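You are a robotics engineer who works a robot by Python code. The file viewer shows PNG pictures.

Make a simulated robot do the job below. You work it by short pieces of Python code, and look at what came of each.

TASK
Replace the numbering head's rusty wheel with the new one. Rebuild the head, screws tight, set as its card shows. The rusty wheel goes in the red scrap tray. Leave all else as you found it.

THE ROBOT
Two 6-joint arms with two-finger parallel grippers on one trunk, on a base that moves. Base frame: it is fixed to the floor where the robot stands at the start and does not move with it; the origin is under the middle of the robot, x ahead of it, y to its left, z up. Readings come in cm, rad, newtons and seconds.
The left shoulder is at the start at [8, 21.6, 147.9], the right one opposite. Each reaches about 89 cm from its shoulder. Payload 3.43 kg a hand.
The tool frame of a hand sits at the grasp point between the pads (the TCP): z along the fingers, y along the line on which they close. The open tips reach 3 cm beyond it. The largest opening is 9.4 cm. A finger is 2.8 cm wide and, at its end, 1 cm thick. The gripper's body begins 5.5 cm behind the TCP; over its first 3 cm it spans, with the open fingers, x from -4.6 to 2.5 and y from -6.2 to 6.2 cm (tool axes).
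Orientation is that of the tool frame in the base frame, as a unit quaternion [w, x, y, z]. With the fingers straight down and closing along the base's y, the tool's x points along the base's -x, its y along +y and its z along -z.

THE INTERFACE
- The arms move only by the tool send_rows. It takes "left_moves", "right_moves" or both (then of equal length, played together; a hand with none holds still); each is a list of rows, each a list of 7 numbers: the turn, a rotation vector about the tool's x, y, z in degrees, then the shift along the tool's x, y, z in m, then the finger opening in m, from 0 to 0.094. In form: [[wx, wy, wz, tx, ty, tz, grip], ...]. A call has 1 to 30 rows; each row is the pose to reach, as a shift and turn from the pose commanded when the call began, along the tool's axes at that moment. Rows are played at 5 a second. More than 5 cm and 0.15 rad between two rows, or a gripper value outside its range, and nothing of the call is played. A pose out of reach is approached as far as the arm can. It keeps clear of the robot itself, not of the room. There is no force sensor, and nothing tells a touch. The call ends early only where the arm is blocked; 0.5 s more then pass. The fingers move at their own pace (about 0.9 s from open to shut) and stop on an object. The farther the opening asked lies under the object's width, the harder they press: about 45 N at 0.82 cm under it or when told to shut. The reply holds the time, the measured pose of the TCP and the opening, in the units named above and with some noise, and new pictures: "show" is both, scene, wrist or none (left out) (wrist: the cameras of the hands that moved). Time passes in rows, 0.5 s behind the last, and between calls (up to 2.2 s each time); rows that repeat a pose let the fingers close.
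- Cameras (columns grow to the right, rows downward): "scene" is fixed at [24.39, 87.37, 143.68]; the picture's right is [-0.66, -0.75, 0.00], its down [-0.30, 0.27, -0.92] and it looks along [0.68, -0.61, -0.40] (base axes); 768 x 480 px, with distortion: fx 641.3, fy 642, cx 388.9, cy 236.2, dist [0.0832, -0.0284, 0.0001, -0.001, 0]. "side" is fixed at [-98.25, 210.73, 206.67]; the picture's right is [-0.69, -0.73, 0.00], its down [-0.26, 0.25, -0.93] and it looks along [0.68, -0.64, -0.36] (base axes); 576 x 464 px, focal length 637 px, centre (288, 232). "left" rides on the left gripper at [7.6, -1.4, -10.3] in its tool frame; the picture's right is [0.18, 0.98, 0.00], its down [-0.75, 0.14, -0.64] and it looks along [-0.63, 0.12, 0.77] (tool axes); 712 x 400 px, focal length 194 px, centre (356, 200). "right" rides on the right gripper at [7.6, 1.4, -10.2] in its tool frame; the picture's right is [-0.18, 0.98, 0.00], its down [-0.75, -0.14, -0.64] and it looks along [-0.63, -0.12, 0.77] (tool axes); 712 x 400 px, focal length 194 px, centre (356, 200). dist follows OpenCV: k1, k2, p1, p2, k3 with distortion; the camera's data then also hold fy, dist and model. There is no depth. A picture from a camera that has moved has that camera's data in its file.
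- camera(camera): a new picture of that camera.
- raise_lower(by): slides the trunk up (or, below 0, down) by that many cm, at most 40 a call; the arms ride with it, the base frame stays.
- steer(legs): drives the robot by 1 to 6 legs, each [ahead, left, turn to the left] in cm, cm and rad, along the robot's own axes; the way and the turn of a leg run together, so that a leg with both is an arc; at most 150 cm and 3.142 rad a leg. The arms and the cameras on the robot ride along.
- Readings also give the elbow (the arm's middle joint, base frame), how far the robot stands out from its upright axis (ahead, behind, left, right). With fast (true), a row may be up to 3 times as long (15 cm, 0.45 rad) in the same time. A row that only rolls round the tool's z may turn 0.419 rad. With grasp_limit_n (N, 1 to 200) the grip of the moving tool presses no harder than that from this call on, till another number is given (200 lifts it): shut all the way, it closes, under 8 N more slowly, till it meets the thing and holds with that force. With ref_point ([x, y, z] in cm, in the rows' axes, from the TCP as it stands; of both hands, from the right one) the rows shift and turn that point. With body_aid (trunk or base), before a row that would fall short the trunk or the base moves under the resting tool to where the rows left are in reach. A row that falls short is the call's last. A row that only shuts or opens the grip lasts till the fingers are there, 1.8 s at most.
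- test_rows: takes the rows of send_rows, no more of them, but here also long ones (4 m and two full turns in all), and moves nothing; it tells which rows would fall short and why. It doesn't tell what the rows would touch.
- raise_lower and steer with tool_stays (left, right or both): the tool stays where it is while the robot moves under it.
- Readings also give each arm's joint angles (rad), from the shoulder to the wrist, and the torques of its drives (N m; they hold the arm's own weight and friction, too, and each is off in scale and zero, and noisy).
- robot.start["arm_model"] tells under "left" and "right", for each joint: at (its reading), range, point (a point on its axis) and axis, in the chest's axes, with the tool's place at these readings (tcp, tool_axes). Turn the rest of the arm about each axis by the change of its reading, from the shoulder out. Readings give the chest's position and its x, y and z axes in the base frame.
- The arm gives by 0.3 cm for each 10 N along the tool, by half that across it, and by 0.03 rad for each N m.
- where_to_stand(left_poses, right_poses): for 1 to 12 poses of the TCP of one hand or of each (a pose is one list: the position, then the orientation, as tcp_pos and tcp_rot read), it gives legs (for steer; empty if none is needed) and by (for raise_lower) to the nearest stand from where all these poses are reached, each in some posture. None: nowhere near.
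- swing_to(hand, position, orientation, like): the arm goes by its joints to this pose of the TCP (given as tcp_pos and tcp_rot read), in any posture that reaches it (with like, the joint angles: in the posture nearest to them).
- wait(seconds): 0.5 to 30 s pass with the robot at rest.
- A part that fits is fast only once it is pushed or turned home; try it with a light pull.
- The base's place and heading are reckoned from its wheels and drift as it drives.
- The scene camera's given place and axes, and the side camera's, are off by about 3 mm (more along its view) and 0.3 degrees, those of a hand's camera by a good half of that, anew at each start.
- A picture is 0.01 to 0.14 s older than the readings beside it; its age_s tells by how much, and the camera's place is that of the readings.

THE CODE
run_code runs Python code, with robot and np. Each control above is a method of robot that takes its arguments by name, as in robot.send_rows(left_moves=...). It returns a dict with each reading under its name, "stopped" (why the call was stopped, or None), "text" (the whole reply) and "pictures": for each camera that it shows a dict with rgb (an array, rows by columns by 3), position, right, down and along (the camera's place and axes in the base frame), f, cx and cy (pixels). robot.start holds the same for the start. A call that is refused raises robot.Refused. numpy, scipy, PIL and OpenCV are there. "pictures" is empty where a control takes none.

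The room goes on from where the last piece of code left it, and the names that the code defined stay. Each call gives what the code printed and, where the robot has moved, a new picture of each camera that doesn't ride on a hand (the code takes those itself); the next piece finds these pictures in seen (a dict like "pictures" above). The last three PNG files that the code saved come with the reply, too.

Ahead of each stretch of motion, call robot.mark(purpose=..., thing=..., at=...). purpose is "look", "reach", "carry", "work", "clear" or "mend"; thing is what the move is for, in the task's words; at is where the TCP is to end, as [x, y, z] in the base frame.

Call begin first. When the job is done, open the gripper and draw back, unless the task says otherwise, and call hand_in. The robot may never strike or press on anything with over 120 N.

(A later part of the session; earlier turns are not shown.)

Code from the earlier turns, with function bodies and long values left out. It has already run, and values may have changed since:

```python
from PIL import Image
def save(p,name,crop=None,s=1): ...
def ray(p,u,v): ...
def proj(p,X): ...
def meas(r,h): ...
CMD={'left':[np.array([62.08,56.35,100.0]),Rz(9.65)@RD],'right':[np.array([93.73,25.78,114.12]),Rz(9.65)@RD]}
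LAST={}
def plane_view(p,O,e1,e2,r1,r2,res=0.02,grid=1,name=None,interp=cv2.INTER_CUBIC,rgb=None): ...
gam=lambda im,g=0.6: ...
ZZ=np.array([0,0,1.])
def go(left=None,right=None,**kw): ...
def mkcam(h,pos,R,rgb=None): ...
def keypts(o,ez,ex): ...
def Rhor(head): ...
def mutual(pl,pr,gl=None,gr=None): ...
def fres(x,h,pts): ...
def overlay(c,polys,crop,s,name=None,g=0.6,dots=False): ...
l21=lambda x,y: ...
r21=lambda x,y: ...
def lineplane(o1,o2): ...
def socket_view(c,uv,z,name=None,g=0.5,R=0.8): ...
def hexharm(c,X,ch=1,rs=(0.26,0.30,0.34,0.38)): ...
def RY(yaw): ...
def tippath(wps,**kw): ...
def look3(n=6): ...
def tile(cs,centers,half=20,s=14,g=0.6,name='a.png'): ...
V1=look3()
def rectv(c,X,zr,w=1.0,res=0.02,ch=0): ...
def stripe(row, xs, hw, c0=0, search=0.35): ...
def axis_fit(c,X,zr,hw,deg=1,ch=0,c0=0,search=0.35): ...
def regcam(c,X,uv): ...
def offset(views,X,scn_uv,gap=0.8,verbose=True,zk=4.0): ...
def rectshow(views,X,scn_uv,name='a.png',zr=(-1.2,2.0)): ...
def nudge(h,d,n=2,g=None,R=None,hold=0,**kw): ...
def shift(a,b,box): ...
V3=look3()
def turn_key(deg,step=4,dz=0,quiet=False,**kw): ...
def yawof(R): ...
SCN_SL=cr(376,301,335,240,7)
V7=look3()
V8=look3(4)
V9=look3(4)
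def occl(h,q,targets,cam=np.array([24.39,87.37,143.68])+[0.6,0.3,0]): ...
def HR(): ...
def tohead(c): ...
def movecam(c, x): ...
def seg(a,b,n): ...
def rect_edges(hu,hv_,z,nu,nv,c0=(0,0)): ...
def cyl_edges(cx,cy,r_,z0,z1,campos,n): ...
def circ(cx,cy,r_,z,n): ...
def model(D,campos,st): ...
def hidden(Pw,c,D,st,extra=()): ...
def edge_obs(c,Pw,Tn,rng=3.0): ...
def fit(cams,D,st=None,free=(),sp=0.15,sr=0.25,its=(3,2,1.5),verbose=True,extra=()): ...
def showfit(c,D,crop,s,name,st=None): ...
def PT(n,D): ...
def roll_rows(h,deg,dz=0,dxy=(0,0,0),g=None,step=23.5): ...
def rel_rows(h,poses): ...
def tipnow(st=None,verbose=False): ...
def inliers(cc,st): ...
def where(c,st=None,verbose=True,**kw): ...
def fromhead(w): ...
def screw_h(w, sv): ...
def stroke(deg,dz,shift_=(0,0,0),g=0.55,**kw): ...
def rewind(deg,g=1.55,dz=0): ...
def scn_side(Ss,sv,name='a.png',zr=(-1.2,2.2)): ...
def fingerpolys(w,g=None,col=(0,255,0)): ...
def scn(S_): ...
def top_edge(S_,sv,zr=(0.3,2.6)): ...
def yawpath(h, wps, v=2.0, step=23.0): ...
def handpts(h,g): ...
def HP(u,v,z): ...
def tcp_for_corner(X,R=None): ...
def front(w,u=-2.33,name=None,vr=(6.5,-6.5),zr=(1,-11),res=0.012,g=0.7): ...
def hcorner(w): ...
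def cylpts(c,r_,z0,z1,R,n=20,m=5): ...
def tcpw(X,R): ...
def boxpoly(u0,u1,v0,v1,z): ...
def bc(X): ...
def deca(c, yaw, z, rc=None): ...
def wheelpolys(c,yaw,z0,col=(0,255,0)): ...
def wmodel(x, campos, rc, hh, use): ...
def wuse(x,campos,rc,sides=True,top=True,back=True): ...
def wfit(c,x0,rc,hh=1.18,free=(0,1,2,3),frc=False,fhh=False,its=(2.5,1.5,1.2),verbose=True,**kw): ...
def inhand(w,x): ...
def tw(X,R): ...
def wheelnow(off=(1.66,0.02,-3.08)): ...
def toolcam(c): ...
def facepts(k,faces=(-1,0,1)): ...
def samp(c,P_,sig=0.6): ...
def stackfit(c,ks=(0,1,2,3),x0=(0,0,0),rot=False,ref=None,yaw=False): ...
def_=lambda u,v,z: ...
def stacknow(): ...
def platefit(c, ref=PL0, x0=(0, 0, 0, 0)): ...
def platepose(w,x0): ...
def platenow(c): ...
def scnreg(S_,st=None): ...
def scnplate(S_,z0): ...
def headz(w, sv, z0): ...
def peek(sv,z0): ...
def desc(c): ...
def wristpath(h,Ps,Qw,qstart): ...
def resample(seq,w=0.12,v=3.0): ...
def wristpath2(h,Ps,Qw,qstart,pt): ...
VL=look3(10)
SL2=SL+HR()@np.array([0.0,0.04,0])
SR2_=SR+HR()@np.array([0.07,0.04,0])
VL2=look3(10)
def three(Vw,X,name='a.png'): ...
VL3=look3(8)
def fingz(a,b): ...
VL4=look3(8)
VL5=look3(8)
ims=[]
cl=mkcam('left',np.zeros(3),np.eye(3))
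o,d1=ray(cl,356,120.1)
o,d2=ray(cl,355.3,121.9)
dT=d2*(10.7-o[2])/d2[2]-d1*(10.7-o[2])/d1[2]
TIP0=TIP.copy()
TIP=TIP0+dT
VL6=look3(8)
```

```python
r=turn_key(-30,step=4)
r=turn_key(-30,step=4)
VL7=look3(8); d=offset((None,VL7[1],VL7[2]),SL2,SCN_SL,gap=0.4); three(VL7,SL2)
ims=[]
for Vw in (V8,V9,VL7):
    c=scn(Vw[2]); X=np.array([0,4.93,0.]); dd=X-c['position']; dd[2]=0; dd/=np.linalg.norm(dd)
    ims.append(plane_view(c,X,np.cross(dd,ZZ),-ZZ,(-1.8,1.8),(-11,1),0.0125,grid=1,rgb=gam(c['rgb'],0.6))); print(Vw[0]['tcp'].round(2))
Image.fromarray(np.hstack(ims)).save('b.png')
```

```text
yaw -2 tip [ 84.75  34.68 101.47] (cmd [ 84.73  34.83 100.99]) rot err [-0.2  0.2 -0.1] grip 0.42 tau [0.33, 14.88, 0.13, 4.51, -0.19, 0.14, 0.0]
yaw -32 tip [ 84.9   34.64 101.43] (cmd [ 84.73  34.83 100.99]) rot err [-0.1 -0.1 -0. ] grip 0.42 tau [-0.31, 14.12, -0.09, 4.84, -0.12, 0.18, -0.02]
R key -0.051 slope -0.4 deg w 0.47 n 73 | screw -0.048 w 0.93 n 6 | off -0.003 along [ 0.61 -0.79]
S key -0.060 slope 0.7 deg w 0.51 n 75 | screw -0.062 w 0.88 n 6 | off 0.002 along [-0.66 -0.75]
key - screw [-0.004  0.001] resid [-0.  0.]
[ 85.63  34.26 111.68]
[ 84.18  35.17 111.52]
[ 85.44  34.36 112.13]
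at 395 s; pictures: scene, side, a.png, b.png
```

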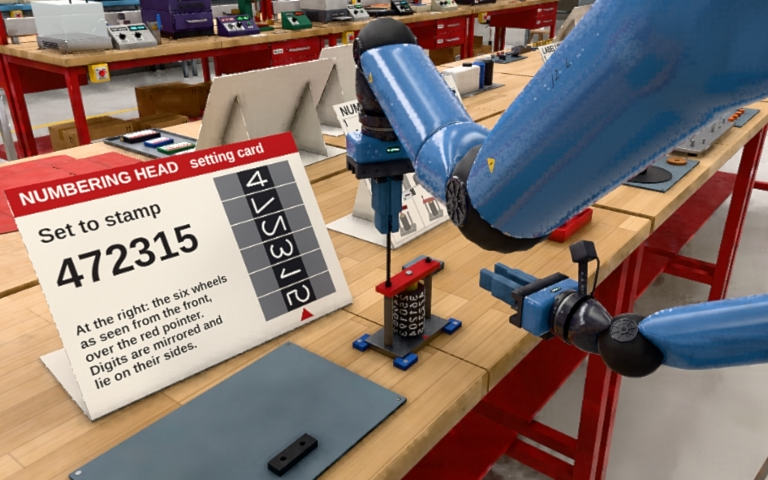

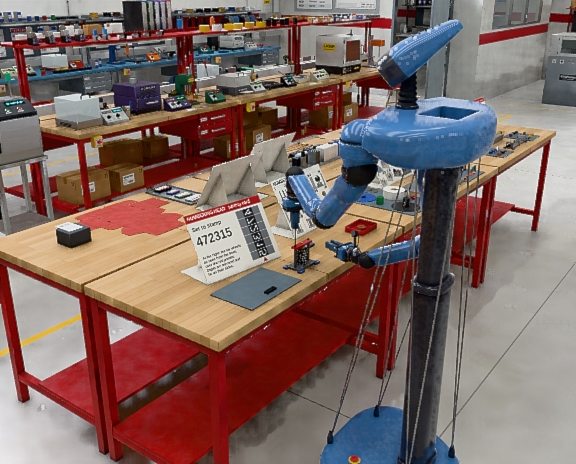

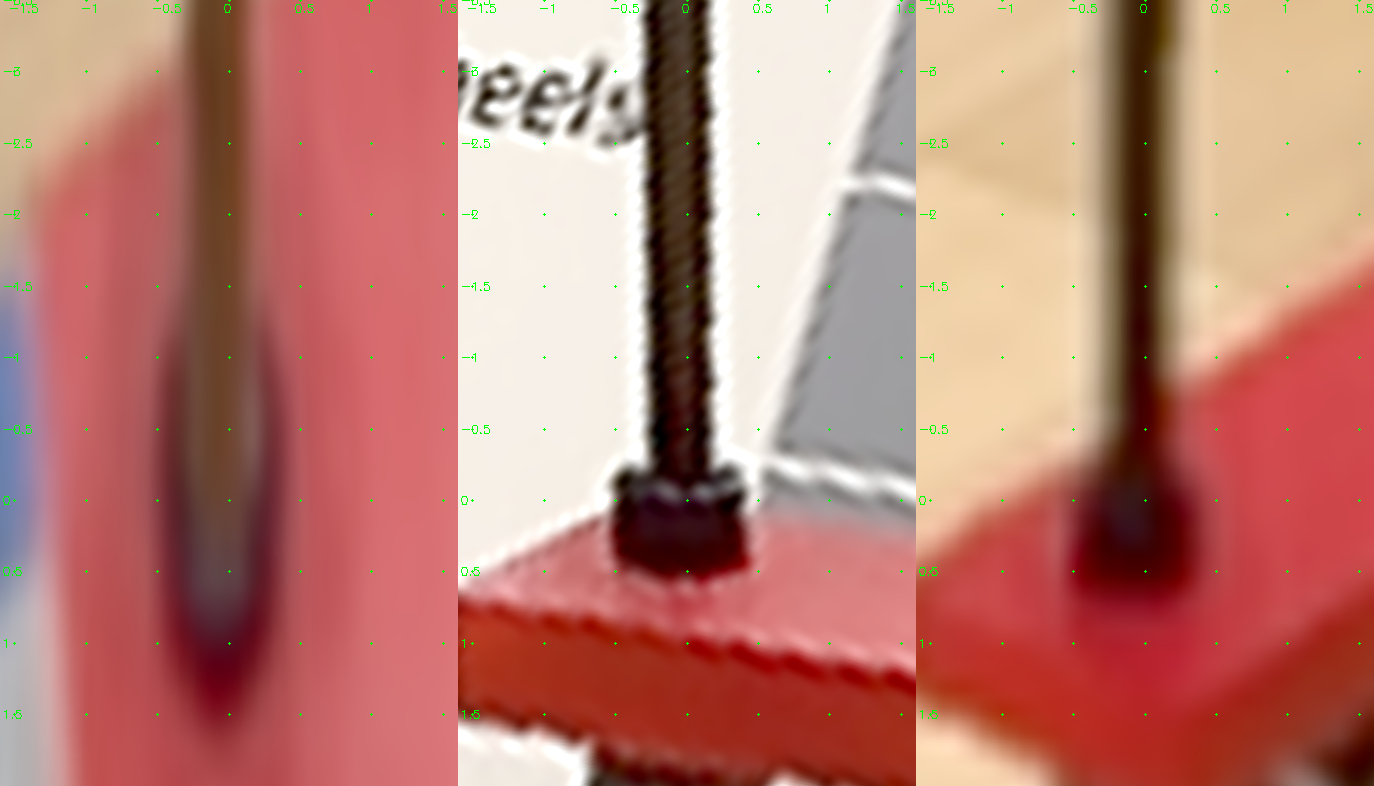

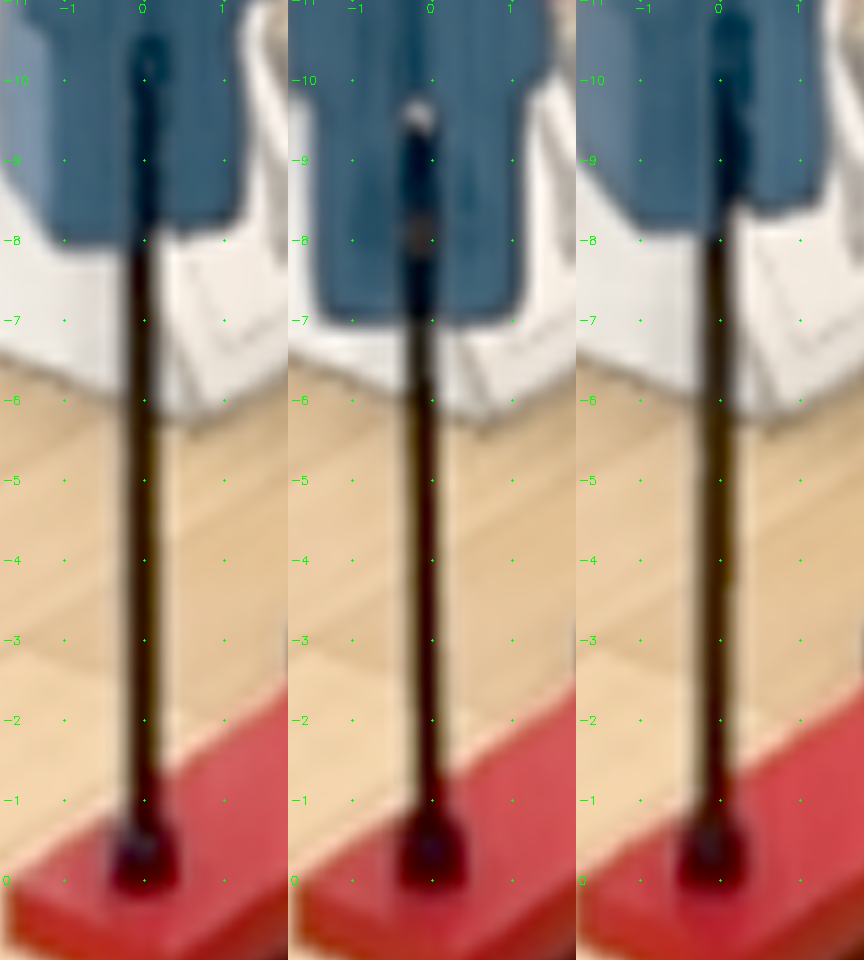

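```python
seqV=(VL,VL2,VL3,VL4,VL5,VL6,VL7)
row1=[np.array(Image.fromarray(gam(v[1]['rgb'],0.5)).crop((206,146,228,168)).resize((220,220),Image.NEAREST)) for v in seqV]
row2=[np.array(Image.fromarray(gam(v[2]['rgb'],0.5)).crop((382,277,395,290)).resize((220,220),Image.NEAREST)) for v in seqV]
row3=[np.array(Image.fromarray(gam(v[0]['rgb'],0.5)).crop((346,111,368,133)).resize((220,220),Image.BICUBIC)) for v in seqV]
Image.fromarray(np.vstack([np.hstack(row1),np.hstack(row2),np.hstack(row3)])).save('a.png')
for v in seqV: print(shift(VL[1],v[1],(222,145,260,172)),shift(VL[1],v[1],(208,156,225,165)), v[2]['rgb'][280:289,386,0],v[2]['rgb'][280:289,390,0])
```

```text
(array([0., 0.], dtype=float32), 1.0) (array([0., 0.], dtype=float32), 1.0) [161  76  43  37  30  34  56  97 122] [155 107  66  50  46  50  73 110 136]
(array([-0.27, -0.14], dtype=float32), 0.99) (array([-0.45, -0.11], dtype=float32), 0.96) [ 88  51  30  30  28  32  56  97 123] [132  90  58  47  44  50  71 109 134]
(array([ 0.6 , -0.13], dtype=float32), 0.99) (array([ 0.89, -0.38], dtype=float32), 0.98) [142  74  45  37  30  33  58 102 129] [ 73  67  54  47  44  48  68 106 130]
(array([ 0.18, -0.18], dtype=float32), 0.99) (array([ 0.15, -0.37], dtype=float32), 0.97) [138  73  46  37  30  35  60 104 132] [ 75  68  55  48  46  51  72 111 135]
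(array([ 0.36, -0.03], dtype=float32), 0.99) (array([ 0.37, -0.1 ], dtype=float32), 0.97) [108  68  43  38  30  33  58 100 128] [130  97  62  47  45  50  74 116 142]
(array([ 0.29, -0.21], dtype=float32), 0.99) (array([ 0.38, -0.21], dtype=float32), 0.98) [110  87  71  50  30  32  54  95 126] [114  90  61  48  46  50  72 114 140]
(array([ 0.33, -0.13], dtype=float32), 0.99) (array([ 0.42, -0.17], dtype=float32), 0.98) [109  68  44  35  30  33  54  95 126] [124 100  70  51  48  51  73 113 140]
at 395 s; pictures: a.png
```

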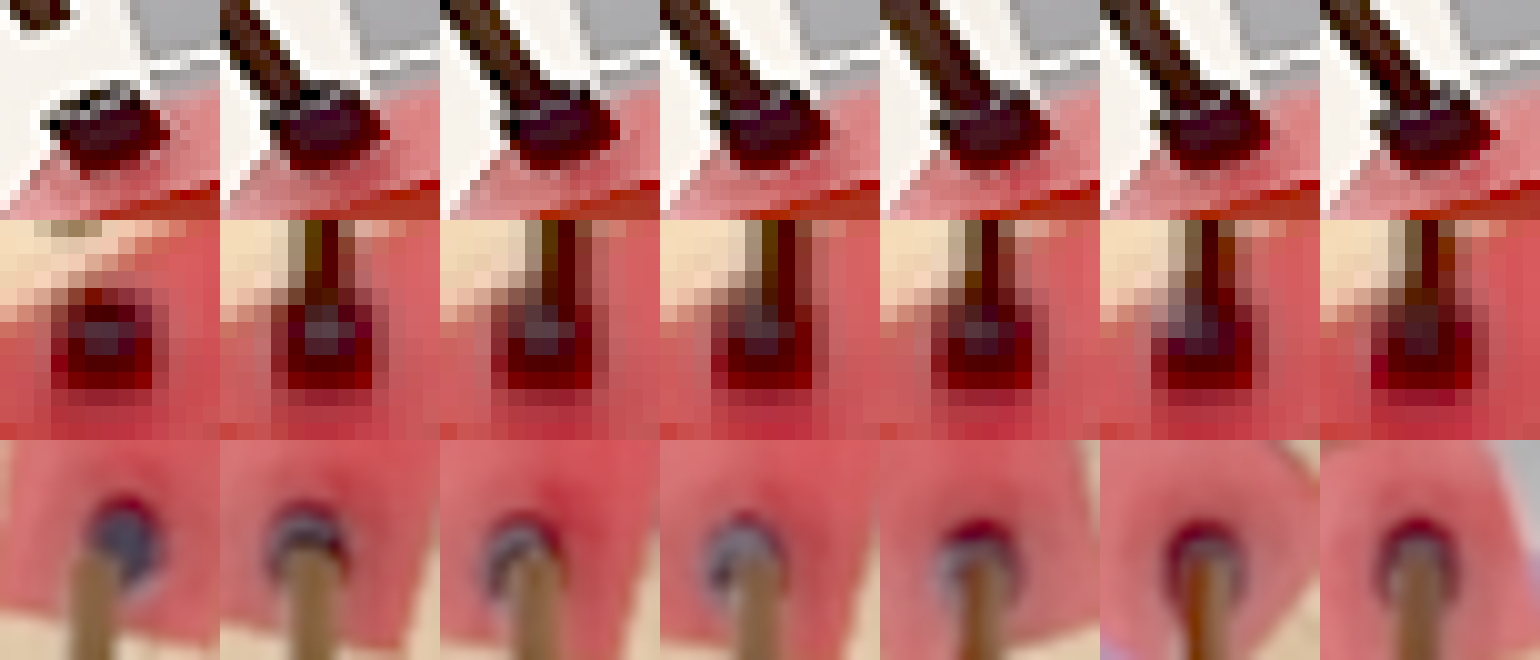

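```python
r=turn_key(8,step=2,dz=-0.1)
VL8=look3(8); print(shift(VL7[2],VL8[2],(370,215,402,240)))
```

```text
yaw -24 tip [ 84.89  34.62 101.43] (cmd [ 84.73  34.83 100.89]) rot err [-0.  -0.2 -0.2] grip 0.42 tau [-0.5, 12.96, -0.23, 4.53, 0.01, 0.2, 0.04]
(array([ 0.21, -0.03], dtype=float32), 0.99)
at 396 s; pictures: scene, side
```

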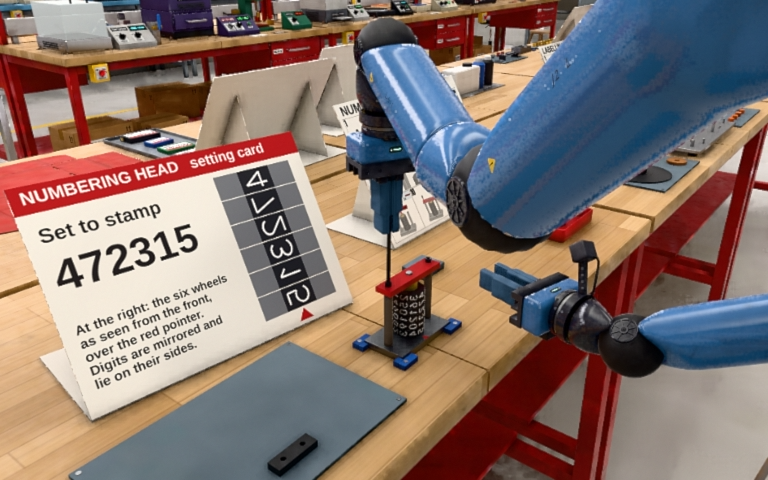

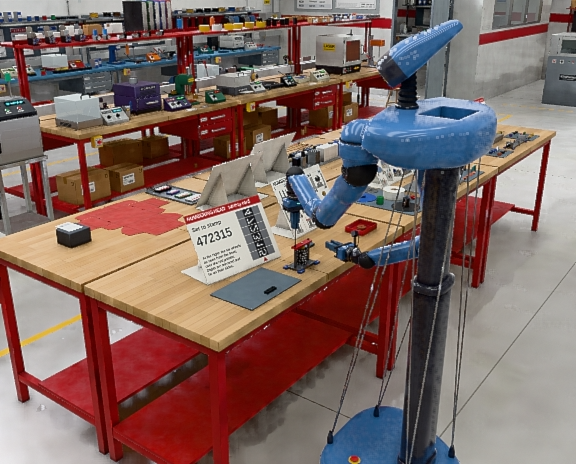

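```python
def wristz(ref,v):
    box=(352,14,400,62); sh,sc=shift(ref[2],v[2],box)
    X0=ref[0]['tcp']+22*ZZ; X1=v[0]['tcp']+22*ZZ; X1[2]=X0[2]
    c=ref[2]; pr_=proj(c,X1[None])[0]-proj(c,X0[None])[0]; dz=proj(c,(X1+ZZ)[None])[0]-proj(c,X1[None])[0]
    return round(float((sh[1]-pr_[1])/dz[1]),3),round(float(sh[0]-pr_[0]),2),sc
for nm in ('VL','VL2','VL3','VL4','VL5','VL6','VL7','VL8','V7','V8','V9'):
    v=globals()[nm]; print(nm,'meas dz %.2f'%(v[0]['tcp'][2]-VL4[0]['tcp'][2]),'picture dz',wristz(VL4,v),'yaw %.0f'%yawof(v[0]['R']))
save(VL8[2],'a.png',crop=(330,0,450,130),s=6)
```

```text
Traceback (most recent call last):
  File "code165", line 7, in <module>
    v=globals()[nm]; print(nm,'meas dz %.2f'%(v[0]['tcp'][2]-VL4[0]['tcp'][2]),'picture dz',wristz(VL4,v),'yaw %.0f'%yawof(v[0]['R']))
                                                                                            ~~~~~~^^^^^^^
  File "code165", line 5, in wristz
    return round(float((sh[1]-pr_[1])/dz[1]),3),round(float(sh[0]-pr_[0]),2),sc
                              ~~~^^^
IndexError: invalid index to scalar variable.
at 396 s; pictures: none, as the robot has not moved
```

```python
def pj(c,X): return np.array(proj(c,np.array([X,X]))).reshape(-1,2)[0]
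def wristz(ref,v):
    box=(352,14,400,62); sh,sc=shift(ref[2],v[2],box)
    X0=ref[0]['tcp']+22*ZZ; X1=v[0]['tcp']+22*ZZ; X1[2]=X0[2]
    c=ref[2]; pr_=pj(c,X1)-pj(c,X0); dz=pj(c,X1+ZZ)-pj(c,X1)
    return round(float((sh[1]-pr_[1])/dz[1]),3),round(float(sh[0]-pr_[0]),2),sc
for nm in ('VL','VL2','VL3','VL4','VL5','VL6','VL7','VL8','V7','V8','V9'):
    v=globals()[nm]; print(nm,'meas dz %.2f'%(v[0]['tcp'][2]-VL4[0]['tcp'][2]),'picture dz',wristz(VL4,v),'yaw %.0f'%yawof(v[0]['R']))
save(VL8[2],'a.png',crop=(330,0,450,130),s=6)
```

```text
VL meas dz 0.59 picture dz (0.652, -0.27, 0.89) yaw 90
VL2 meas dz 0.13 picture dz (0.081, -0.4, 0.97) yaw 90
VL3 meas dz -0.04 picture dz (-0.024, -1.04, 0.99) yaw 90
VL4 meas dz 0.00 picture dz (-0.0, 0.0, 1.0) yaw 90
VL5 meas dz -0.15 picture dz (-0.061, -0.0, 0.98) yaw 60
VL6 meas dz -0.17 picture dz (-0.061, 1.0, 0.96) yaw 28
VL7 meas dz -0.18 picture dz (-0.082, -0.68, 0.96) yaw -32
VL8 meas dz -0.18 picture dz (-0.075, 0.19, 0.95) yaw -24
V7 meas dz 0.20 picture dz (0.387, -1.33, 0.81) yaw -35
V8 meas dz -0.63 picture dz (-0.225, 0.38, 0.95) yaw -35
V9 meas dz -0.79 picture dz (-0.629, -1.55, 0.83) yaw 130
at 396 s; pictures: a.png
```

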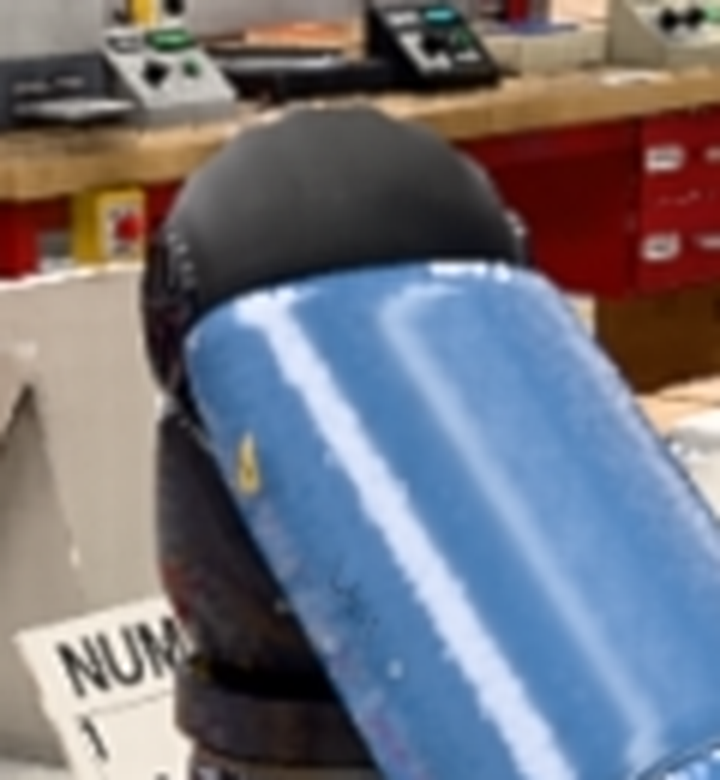

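```python
def wristz(ref,v,box=(364,34,398,56)):
    sh,sc=shift(ref[2],v[2],box)
    X0=ref[0]['tcp']+22*ZZ; X1=v[0]['tcp']+22*ZZ; X1[2]=X0[2]
    c=ref[2]; pr_=pj(c,X1)-pj(c,X0); dz=pj(c,X1+ZZ)-pj(c,X1)
    return round(float((sh[1]-pr_[1])/dz[1]),3),round(float(sh[0]-pr_[0]),2),sc
for nm in ('VL','VL2','VL3','VL4','VL5','VL6','VL7','VL8','V7','V8','V9'):
    v=globals()[nm]; print(nm,'meas dz %.2f'%(v[0]['tcp'][2]-VL4[0]['tcp'][2]),'picture dz',wristz(VL4,v),wristz(VL4,v,(366,66,382,86)),'yaw %.0f'%yawof(v[0]['R']))
for nm in ('V1','V2','V3','V4','V5','V6'):
    v=globals()[nm]; print(nm,'meas dz %.2f'%(v[0]['tcp'][2]-V3[0]['tcp'][2]),wristz(V3,v,(412,22,446,46)),'yaw %.0f'%yawof(v[0]['R']))
save(V3[2],'a.png',crop=(370,0,490,130),s=6)
```

```text
VL meas dz 0.59 picture dz (0.654, -0.49, 1.0) (0.647, 0.15, 0.97) yaw 90
VL2 meas dz 0.13 picture dz (0.096, -0.88, 0.99) (0.089, -0.22, 0.98) yaw 90
VL3 meas dz -0.04 picture dz (-0.044, -1.1, 0.99) (-0.05, -0.93, 0.99) yaw 90
VL4 meas dz 0.00 picture dz (-0.0, 0.0, 1.0) (-0.0, 0.0, 1.0) yaw 90
VL5 meas dz -0.15 picture dz (-0.041, -0.07, 1.0) (0.073, -0.69, 0.97) yaw 60
VL6 meas dz -0.17 picture dz (-0.001, 0.91, 0.99) (0.147, 0.23, 0.97) yaw 28
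VL7 meas dz -0.18 picture dz (-0.011, -0.53, 0.99) (0.157, -1.07, 0.97) yaw -32
VL8 meas dz -0.18 picture dz (0.004, 0.59, 0.99) (0.17, 0.0, 0.97) yaw -24
V7 meas dz 0.20 picture dz (0.43, -1.15, 0.99) (0.561, -1.87, 0.97) yaw -35
V8 meas dz -0.63 picture dz (-0.202, 1.26, 0.99) (-0.138, 0.06, 0.98) yaw -35
V9 meas dz -0.79 picture dz (-0.645, -1.7, 0.99) (-0.61, -1.83, 0.98) yaw 130
V1 meas dz 1.05 (0.693, -4.04, 0.94) yaw -35
V2 meas dz 0.42 (0.143, -1.79, 0.96) yaw -35
V3 meas dz 0.00 (-0.0, 0.0, 1.0) yaw -35
V4 meas dz -0.30 (-0.395, -2.02, 0.96) yaw -3
V5 meas dz -0.15 (-0.497, -1.89, 0.95) yaw 27
V6 meas dz -0.20 (-0.865, -5.18, 0.92) yaw 115
at 396 s; pictures: a.png
```

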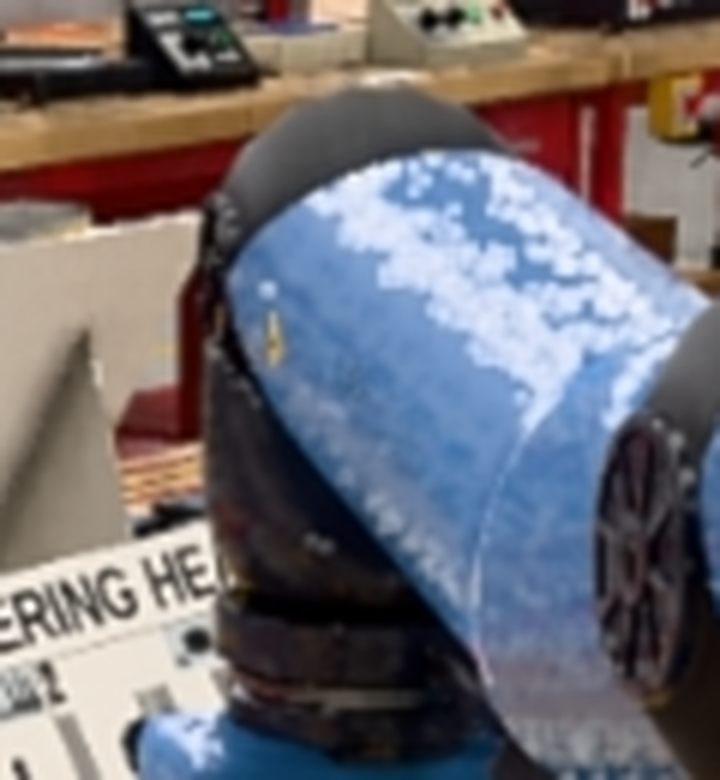

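```python
STP=dict(plate=True,stack=True)
def rreg(c):
    c=dict(c); return where(c,STP,verbose=False)
WR={nm:rreg(globals()[nm][1]) for nm in ('V1','V7','VL','VL7')}
for nm,w in WR.items(): print(nm,w['n'],w['tcp'].round(2))
rows_=[]
for sv in (4.93,-4.93):
    ims=[]
    for nm,w in WR.items():
        X=np.array([0,sv,0.]); dd=X-w['position']; dd[2]=0; dd/=np.linalg.norm(dd)
        ims.append(plane_view(w,X,np.cross(dd,ZZ),-ZZ,(-1.1,1.1),(-1.4,1.0),0.006,grid=0.2,rgb=gam(w['rgb'],0.6)))
        im,xs,zs,e=rectv(w,X,(-0.6,1.4),0.42); pr1=im[:,np.abs(xs)>0.28].mean(1); th=0.5*(pr1.min()+pr1[-6:].mean()); k0=pr1.argmin(); k=k0+np.where(pr1[k0:]>th)[0][0]
        pr0=im[:,np.abs(xs)<0.2].mean(1); th0=0.5*(pr0.min()+pr0[:3].mean()); j=np.where(pr0<th0)[0][0]
        print(sv,nm,'top %.3f'%(zs[k-1]+0.05*(th-pr1[k-1])/(pr1[k]-pr1[k-1])),'bottom %.3f'%(zs[j-1]+0.05*(th0-pr0[j-1])/(pr0[j]-pr0[j-1])))
    rows_.append(np.hstack(ims))
Image.fromarray(np.vstack(rows_)).save('a.png')
```

```text
V1 119.71195362476914 [-11.37  -7.13  -0.42]
V7 121.32704169412511 [-11.35  -7.09  -0.39]
VL 121.58205520026945 [-11.64  -7.42  -0.6 ]
VL7 121.02868556376127 [-11.73  -7.4   -0.58]
4.93 V1 top 0.540 bottom -0.111
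4.93 V7 top 0.616 bottom -0.110
4.93 VL top 0.707 bottom -0.053
4.93 VL7 top 0.690 bottom -0.079
-4.93 V1 top 0.606 bottom -0.116
-4.93 V7 top 0.581 bottom -0.090
-4.93 VL top 0.650 bottom -0.082
-4.93 VL7 top 0.685 bottom -0.090
at 396 s; pictures: a.png
```

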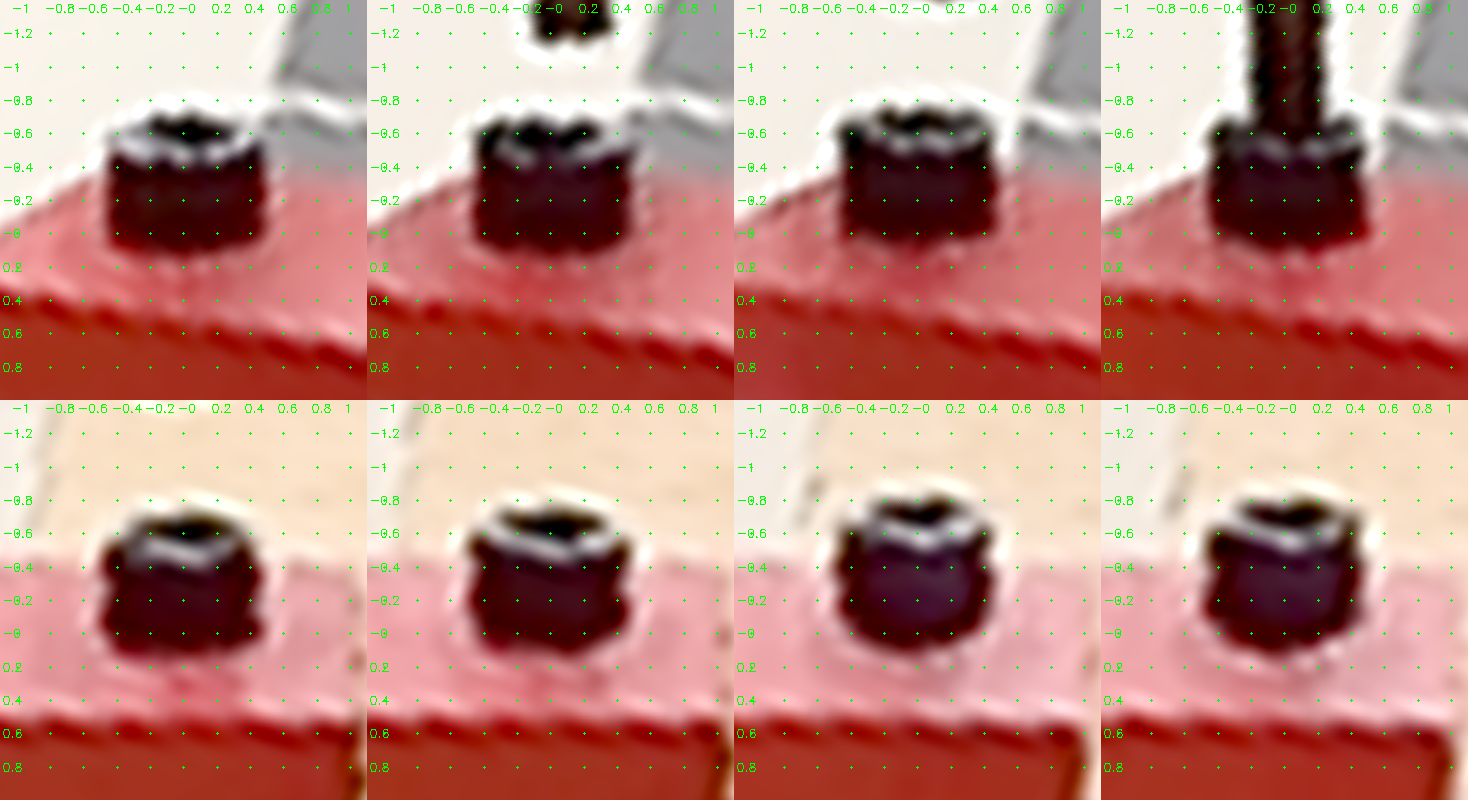

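```python
def keyz(r): pm,Rm=meas(r,'left'); return (pm+Rm@TIP)[2]
for i in range(4):
    r=turn_key(-40,step=7)
    if keyz(r)<101.27 or r['left_joint torques'][6]<-0.2: break
VL9=look3(8); w=rreg(VL9[1]); WR['VL9']=w
def heads(names,name='a.png'):
    rows_=[]
    for sv in (4.93,-4.93):
        ims=[]
        for nm in names:
            w=WR[nm]; X=np.array([0,sv,0.]); dd=X-w['position']; dd[2]=0; dd/=np.linalg.norm(dd)
            ims.append(plane_view(w,X,np.cross(dd,ZZ),-ZZ,(-1.1,1.1),(-1.4,1.0),0.006,grid=0.2,rgb=gam(w['rgb'],0.6)))
        rows_.append(np.hstack(ims))
    Image.fromarray(np.vstack(rows_)).save(name)
heads(['V1','VL','VL7','VL9']); print(LAST['left_joint angles'])
```

```text
yaw -64 tip [ 84.89  34.75 101.16] (cmd [ 84.73  34.83 100.89]) rot err [-0.2 -0.1 -0.1] grip 0.42 tau [0.08, 15.88, -0.36, 5.85, -0.2, -0.03, -0.02]
[-0.586, 0.698, 0.0, 1.227, 0.002, -1.925, -0.541]
at 398 s; pictures: scene, side, a.png
```

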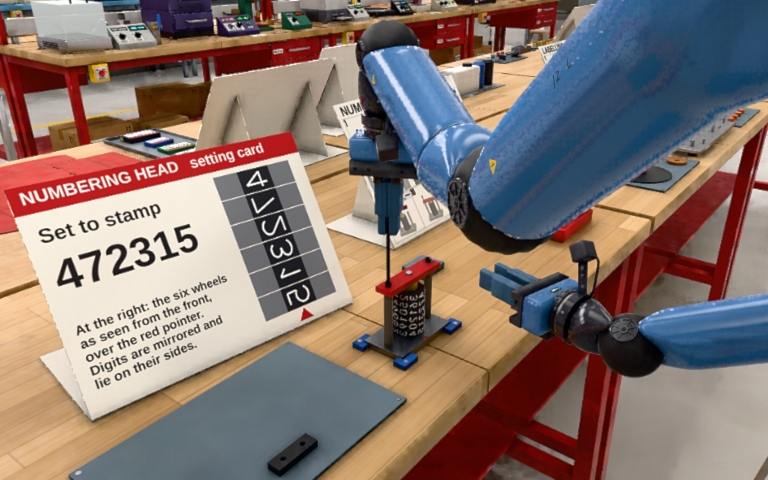

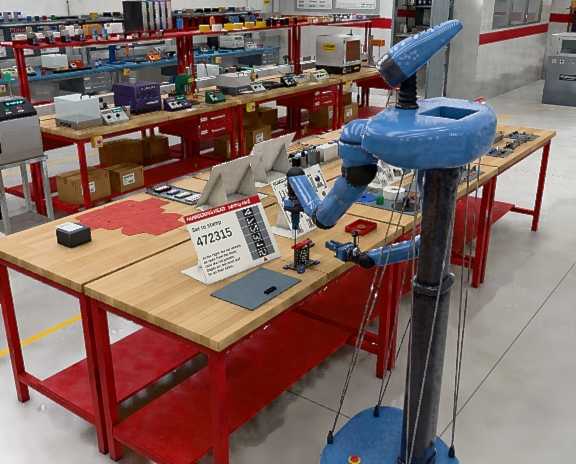

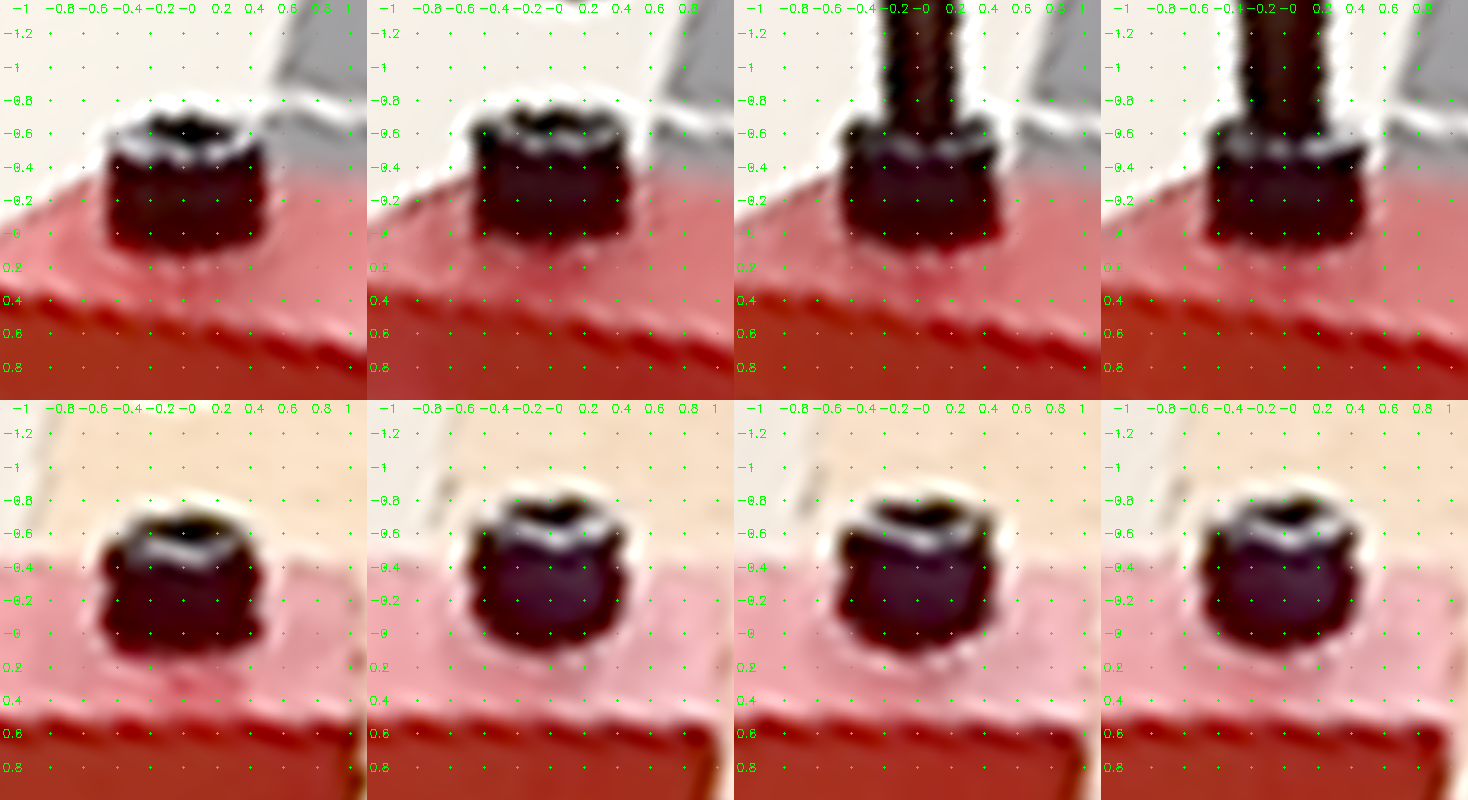

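```python
def tau7(n=6,h='left'):
    v=[robot.camera(camera=h).get(h+'_joint torques') for i in range(n)]
    return None if v[0] is None else round(float(np.mean([x[6] for x in v])),3)
print(tau7(2))
for i in range(6):
    r=turn_key(-20,step=5)
    if r['left_joint torques'][6]<-0.18 or r['left_gripper_width']>0.47 or r['left_joint angles'][6]<-2.6: break
print(LAST['left_joint angles'])
```

```text
None
yaw -84 tip [ 84.81  34.73 101.11] (cmd [ 84.73  34.83 100.89]) rot err [-0.3 -0.   0.1] grip 0.42 tau [0.9, 16.4, -0.09, 6.35, -0.12, -0.21, 0.0]
yaw -104 tip [ 84.83  34.68 101.07] (cmd [ 84.73  34.83 100.89]) rot err [-0.1 -0.1  0.1] grip 0.42 tau [0.09, 15.27, -0.16, 4.93, -0.26, -0.45, -0.03]
yaw -124 tip [ 84.92  34.68 101.12] (cmd [ 84.73  34.83 100.89]) rot err [-0.1 -0.3  0.2] grip 0.42 tau [0.14, 14.79, -0.02, 5.17, -0.31, -0.56, 0.05]
yaw -144 tip [ 84.75  34.75 101.05] (cmd [ 84.73  34.83 100.89]) rot err [-0.3  0.  -0. ] grip 0.42 tau [0.98, 15.83, -0.24, 5.4, -0.25, 0.11, -0.12]
yaw -164 tip [ 84.76  34.83 101.22] (cmd [ 84.73  34.83 100.89]) rot err [-0.1 -0.   0.3] grip 0.42 tau [1.39, 16.62, -0.18, 5.74, -0.37, 0.09, -0.2]
[-0.588, 0.667, 0.0, 1.286, 0.002, -1.953, -2.279]
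at 403 s; pictures: scene, side
```

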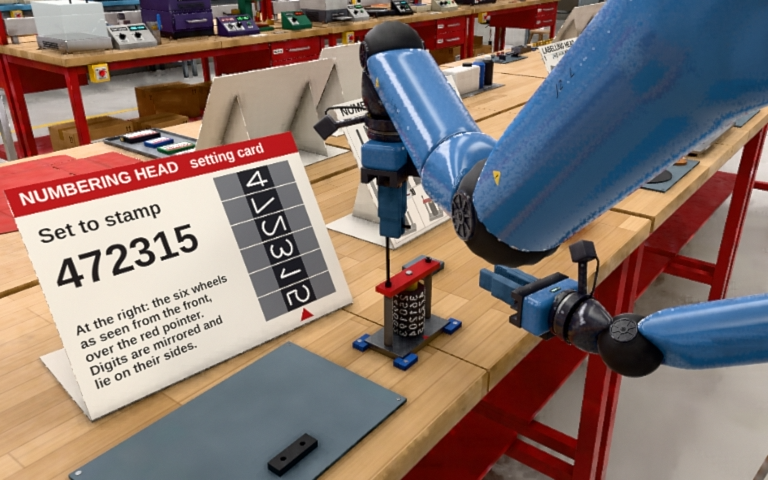

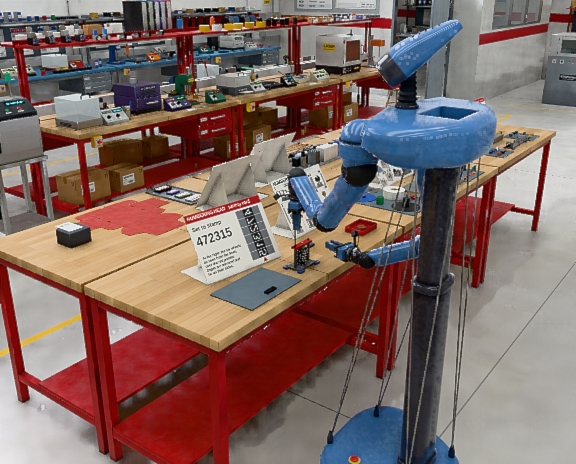

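```python
for i in range(4):
    r=turn_key(-8,step=4)
    if r['left_joint torques'][6]<-0.55 or r['left_gripper_width']>0.5 or r['left_joint angles'][6]<-2.8: break
print(LAST['left_joint angles'])
VL10=look3(8); WR['VL10']=rreg(VL10[1]); heads(['V1','VL','VL9','VL10']); print(scnreg(VL10[2]),scnreg(VL[2]))
Image.fromarray(np.hstack([np.array(Image.fromarray(gam(Vw[0]['rgb'],0.7)).crop((335,105,380,185)).resize((360,640),Image.LANCZOS)) for Vw in (VL,VL9,VL10)])).save('b.png')
```

```text
yaw -172 tip [ 84.85  34.8  101.2 ] (cmd [ 84.73  34.83 100.89]) rot err [ 0.  -0.1  0.4] grip 0.42 tau [0.95, 16.18, -0.21, 6.8, -0.36, 0.07, -0.29]
yaw -180 tip [ 84.83  34.75 101.02] (cmd [ 84.73  34.83 100.89]) rot err [-0.1 -0.1  0.7] grip 0.42 tau [0.72, 15.91, -0.2, 6.47, -0.44, 0.13, -0.35]
yaw 172 tip [ 84.77  34.64 101.1 ] (cmd [ 84.73  34.83 100.89]) rot err [-0.1 -0.1  0.9] grip 0.43 tau [1.1, 15.3, -0.1, 5.71, -0.01, 0.14, -0.48]
yaw 164 tip [ 84.77  34.67 101.17] (cmd [ 84.73  34.83 100.89]) rot err [ 0.1 -0.2  1.3] grip 0.43 tau [1.16, 15.45, -0.2, 6.08, -0.38, 0.3, -0.57]
[-0.585, 0.66, 0.0, 1.295, -0.002, -1.953, -2.824]
(array([ 0.02792974,  0.04539006, -0.24429072]), np.int64(114), np.float64(0.23391736894083404)) (array([ 0.03458972,  0.0452586 , -0.15147696]), np.int64(112), np.float64(0.21599565050315483))
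at 406 s; pictures: scene, side, a.png, b.png
```

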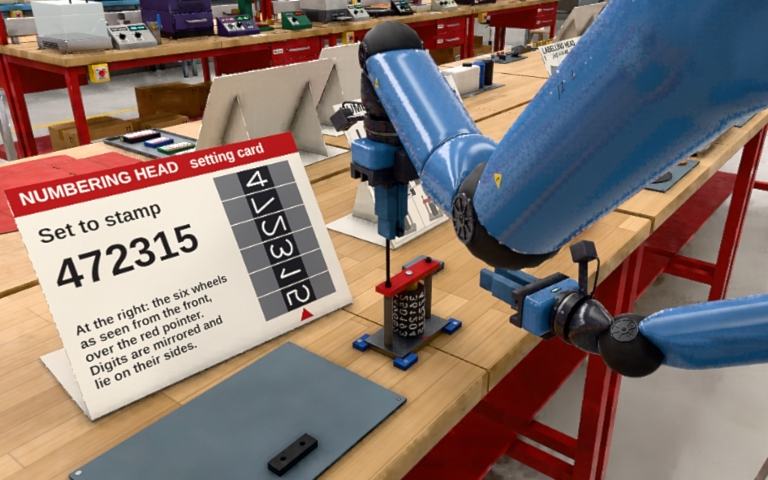

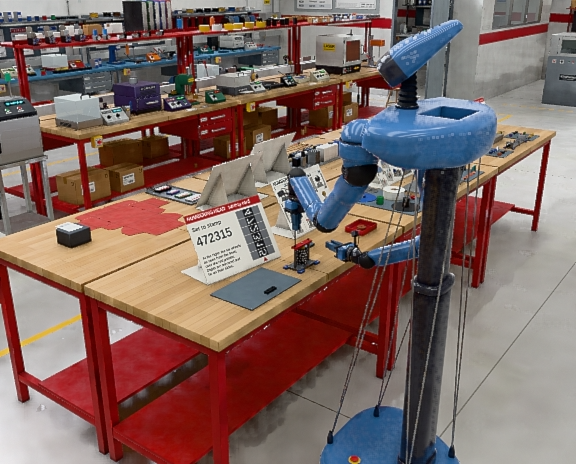

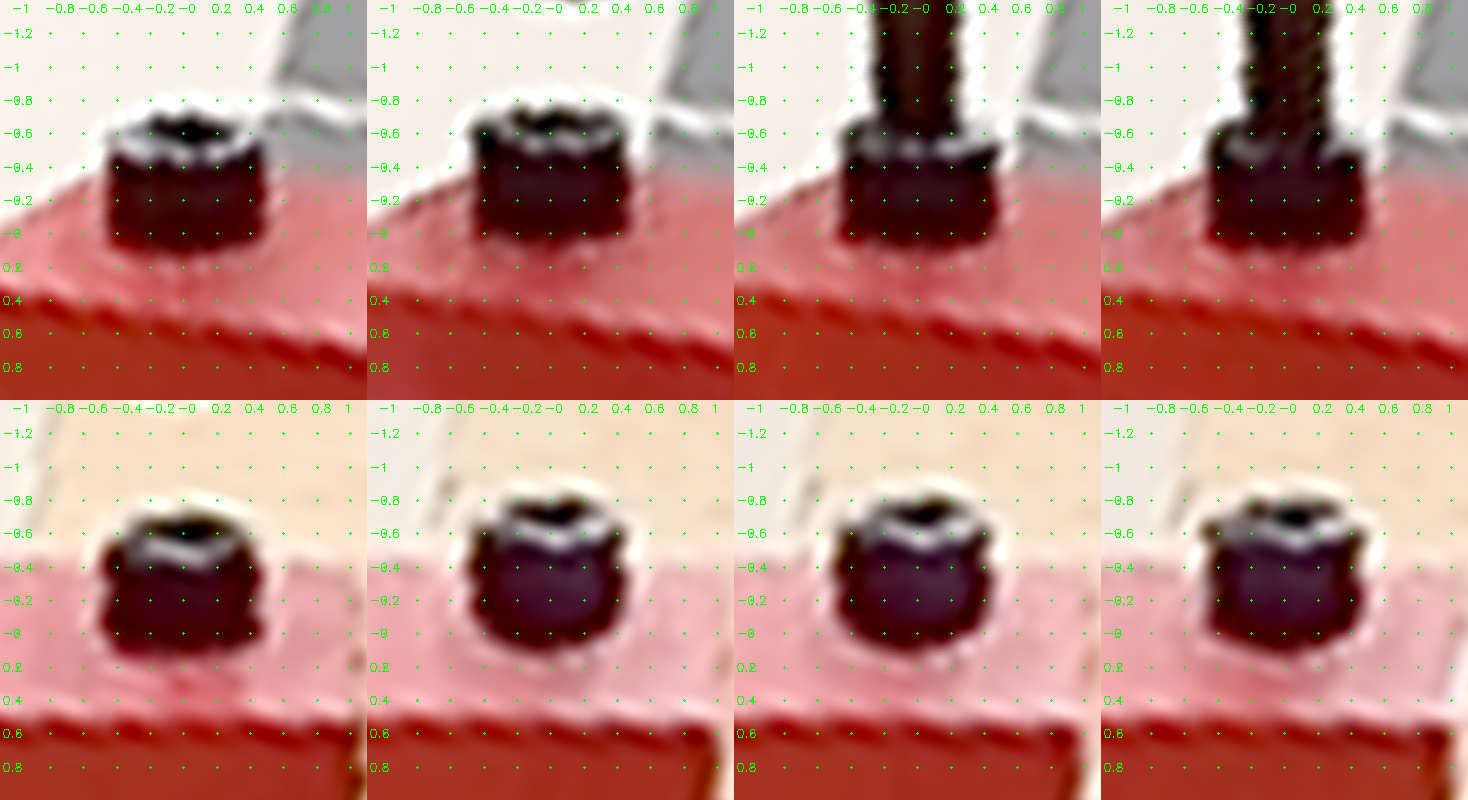

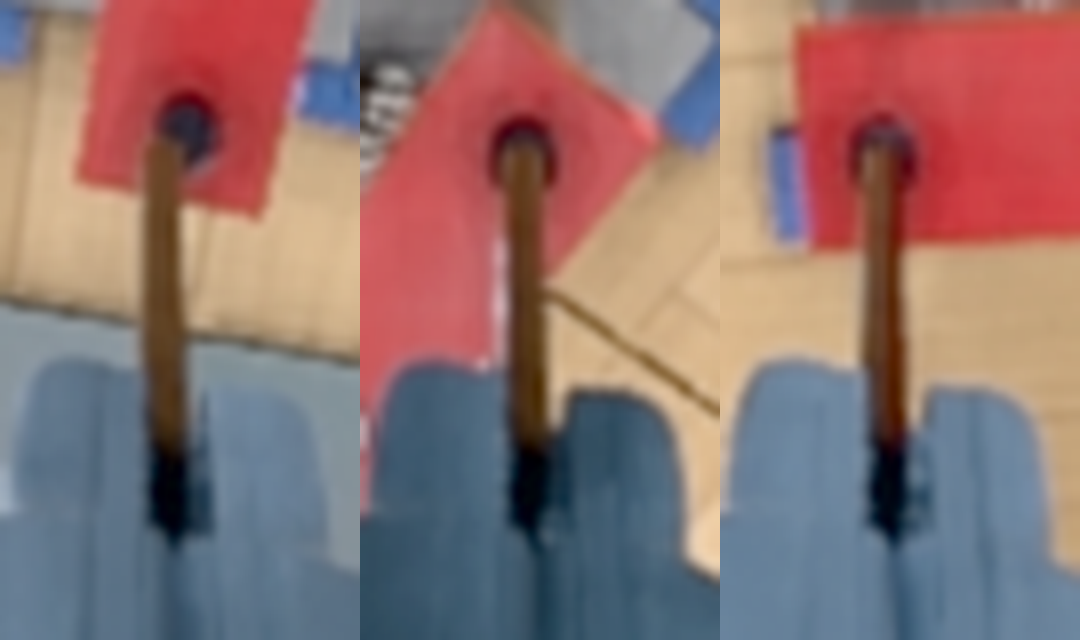

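```python
for nm in ('V3','V4','V5','V6','V8','V9'): print(nm,'%.2f'%yawof(globals()[nm][0]['R']))
r=turn_key(-7,step=3.5)
TIGHT={'L':(yawof(CMD['left'][1]),r['left_joint torques'][6])}
print(LAST['left_joint angles'])
```

```text
V3 -34.92
V4 -3.23
V5 27.01
V6 115.20
V8 -34.70
V9 129.94
yaw 157 tip [ 84.82  34.62 101.09] (cmd [ 84.73  34.83 100.89]) rot err [ 0.2 -0.1  1.2] grip 0.45 tau [0.01, 17.0, -0.28, 6.61, -0.12, 0.49, -0.63]
[-0.585, 0.663, 0.0, 1.292, -0.003, -1.955, -2.95]
at 407 s; pictures: scene, side
```

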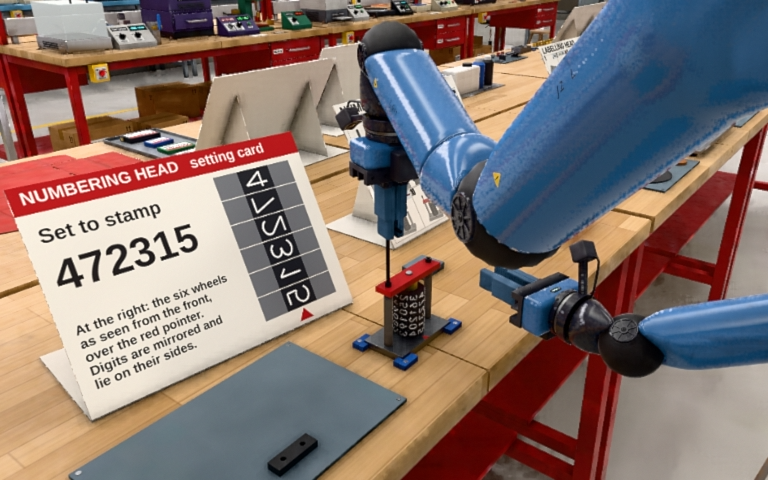

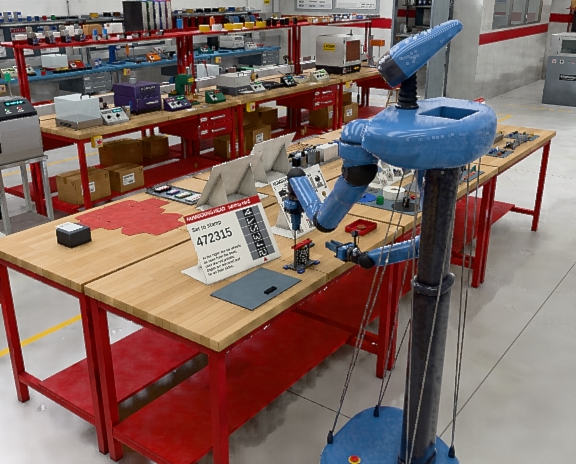

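```python
r=turn_key(5,step=2.5)
t0=CMD['left'][0]+CMD['left'][1]@TIP; Rl=CMD['left'][1]
robot.mark(purpose="carry",thing="hex key to the right screw",at=[float(x) for x in SR2_+11.2*ZZ])
r=go(left=[(t0+z*ZZ-Rl@TIP,Rl,0.0) for z in (0.25,0.6,1.1)])
VL11=look3(8); WR['VL11']=rreg(VL11[1]); heads(['V1','V7','VL','VL11']); d=offset((None,VL11[1],VL11[2]),SL2,SCN_SL,gap=0.8)
Image.fromarray(np.hstack([np.array(Image.fromarray(gam(Vw[0]['rgb'],0.7)).crop((335,105,380,185)).resize((360,640),Image.LANCZOS)) for Vw in (V7,VL,VL11)])).save('b.png')
```

```text
yaw 162 tip [ 84.72  34.7  101.12] (cmd [ 84.73  34.83 100.89]) rot err [ 0.2  0.2 -0.3] grip 0.44 tau [0.46, 17.0, -0.16, 6.12, -0.22, 0.22, 0.01]
left t 408.5 pos [ 84.23  34.66 112.85] err [ 0.11 -0.33  0.16] rot err [-0.1 -0.1 -0. ] grip 0.44 
   q [-0.585, 0.67, 0.0, 1.312, 0.0, -1.979, -2.882] tau [0.74, 18.46, 0.02, 6.8, 0.08, 0.01, 0.0] chest z 150.15
R key -0.001 slope 0.4 deg w 0.51 n 75 | screw -0.081 w 0.93 n 6 | off 0.080 along [ 0.61 -0.79]
S key -0.020 slope -0.8 deg w 0.51 n 75 | screw -0.070 w 0.88 n 6 | off 0.050 along [-0.66 -0.75]
key - screw [ 0.021 -0.085] resid [0. 0.]
at 408 s; pictures: scene, side, a.png, b.png
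```

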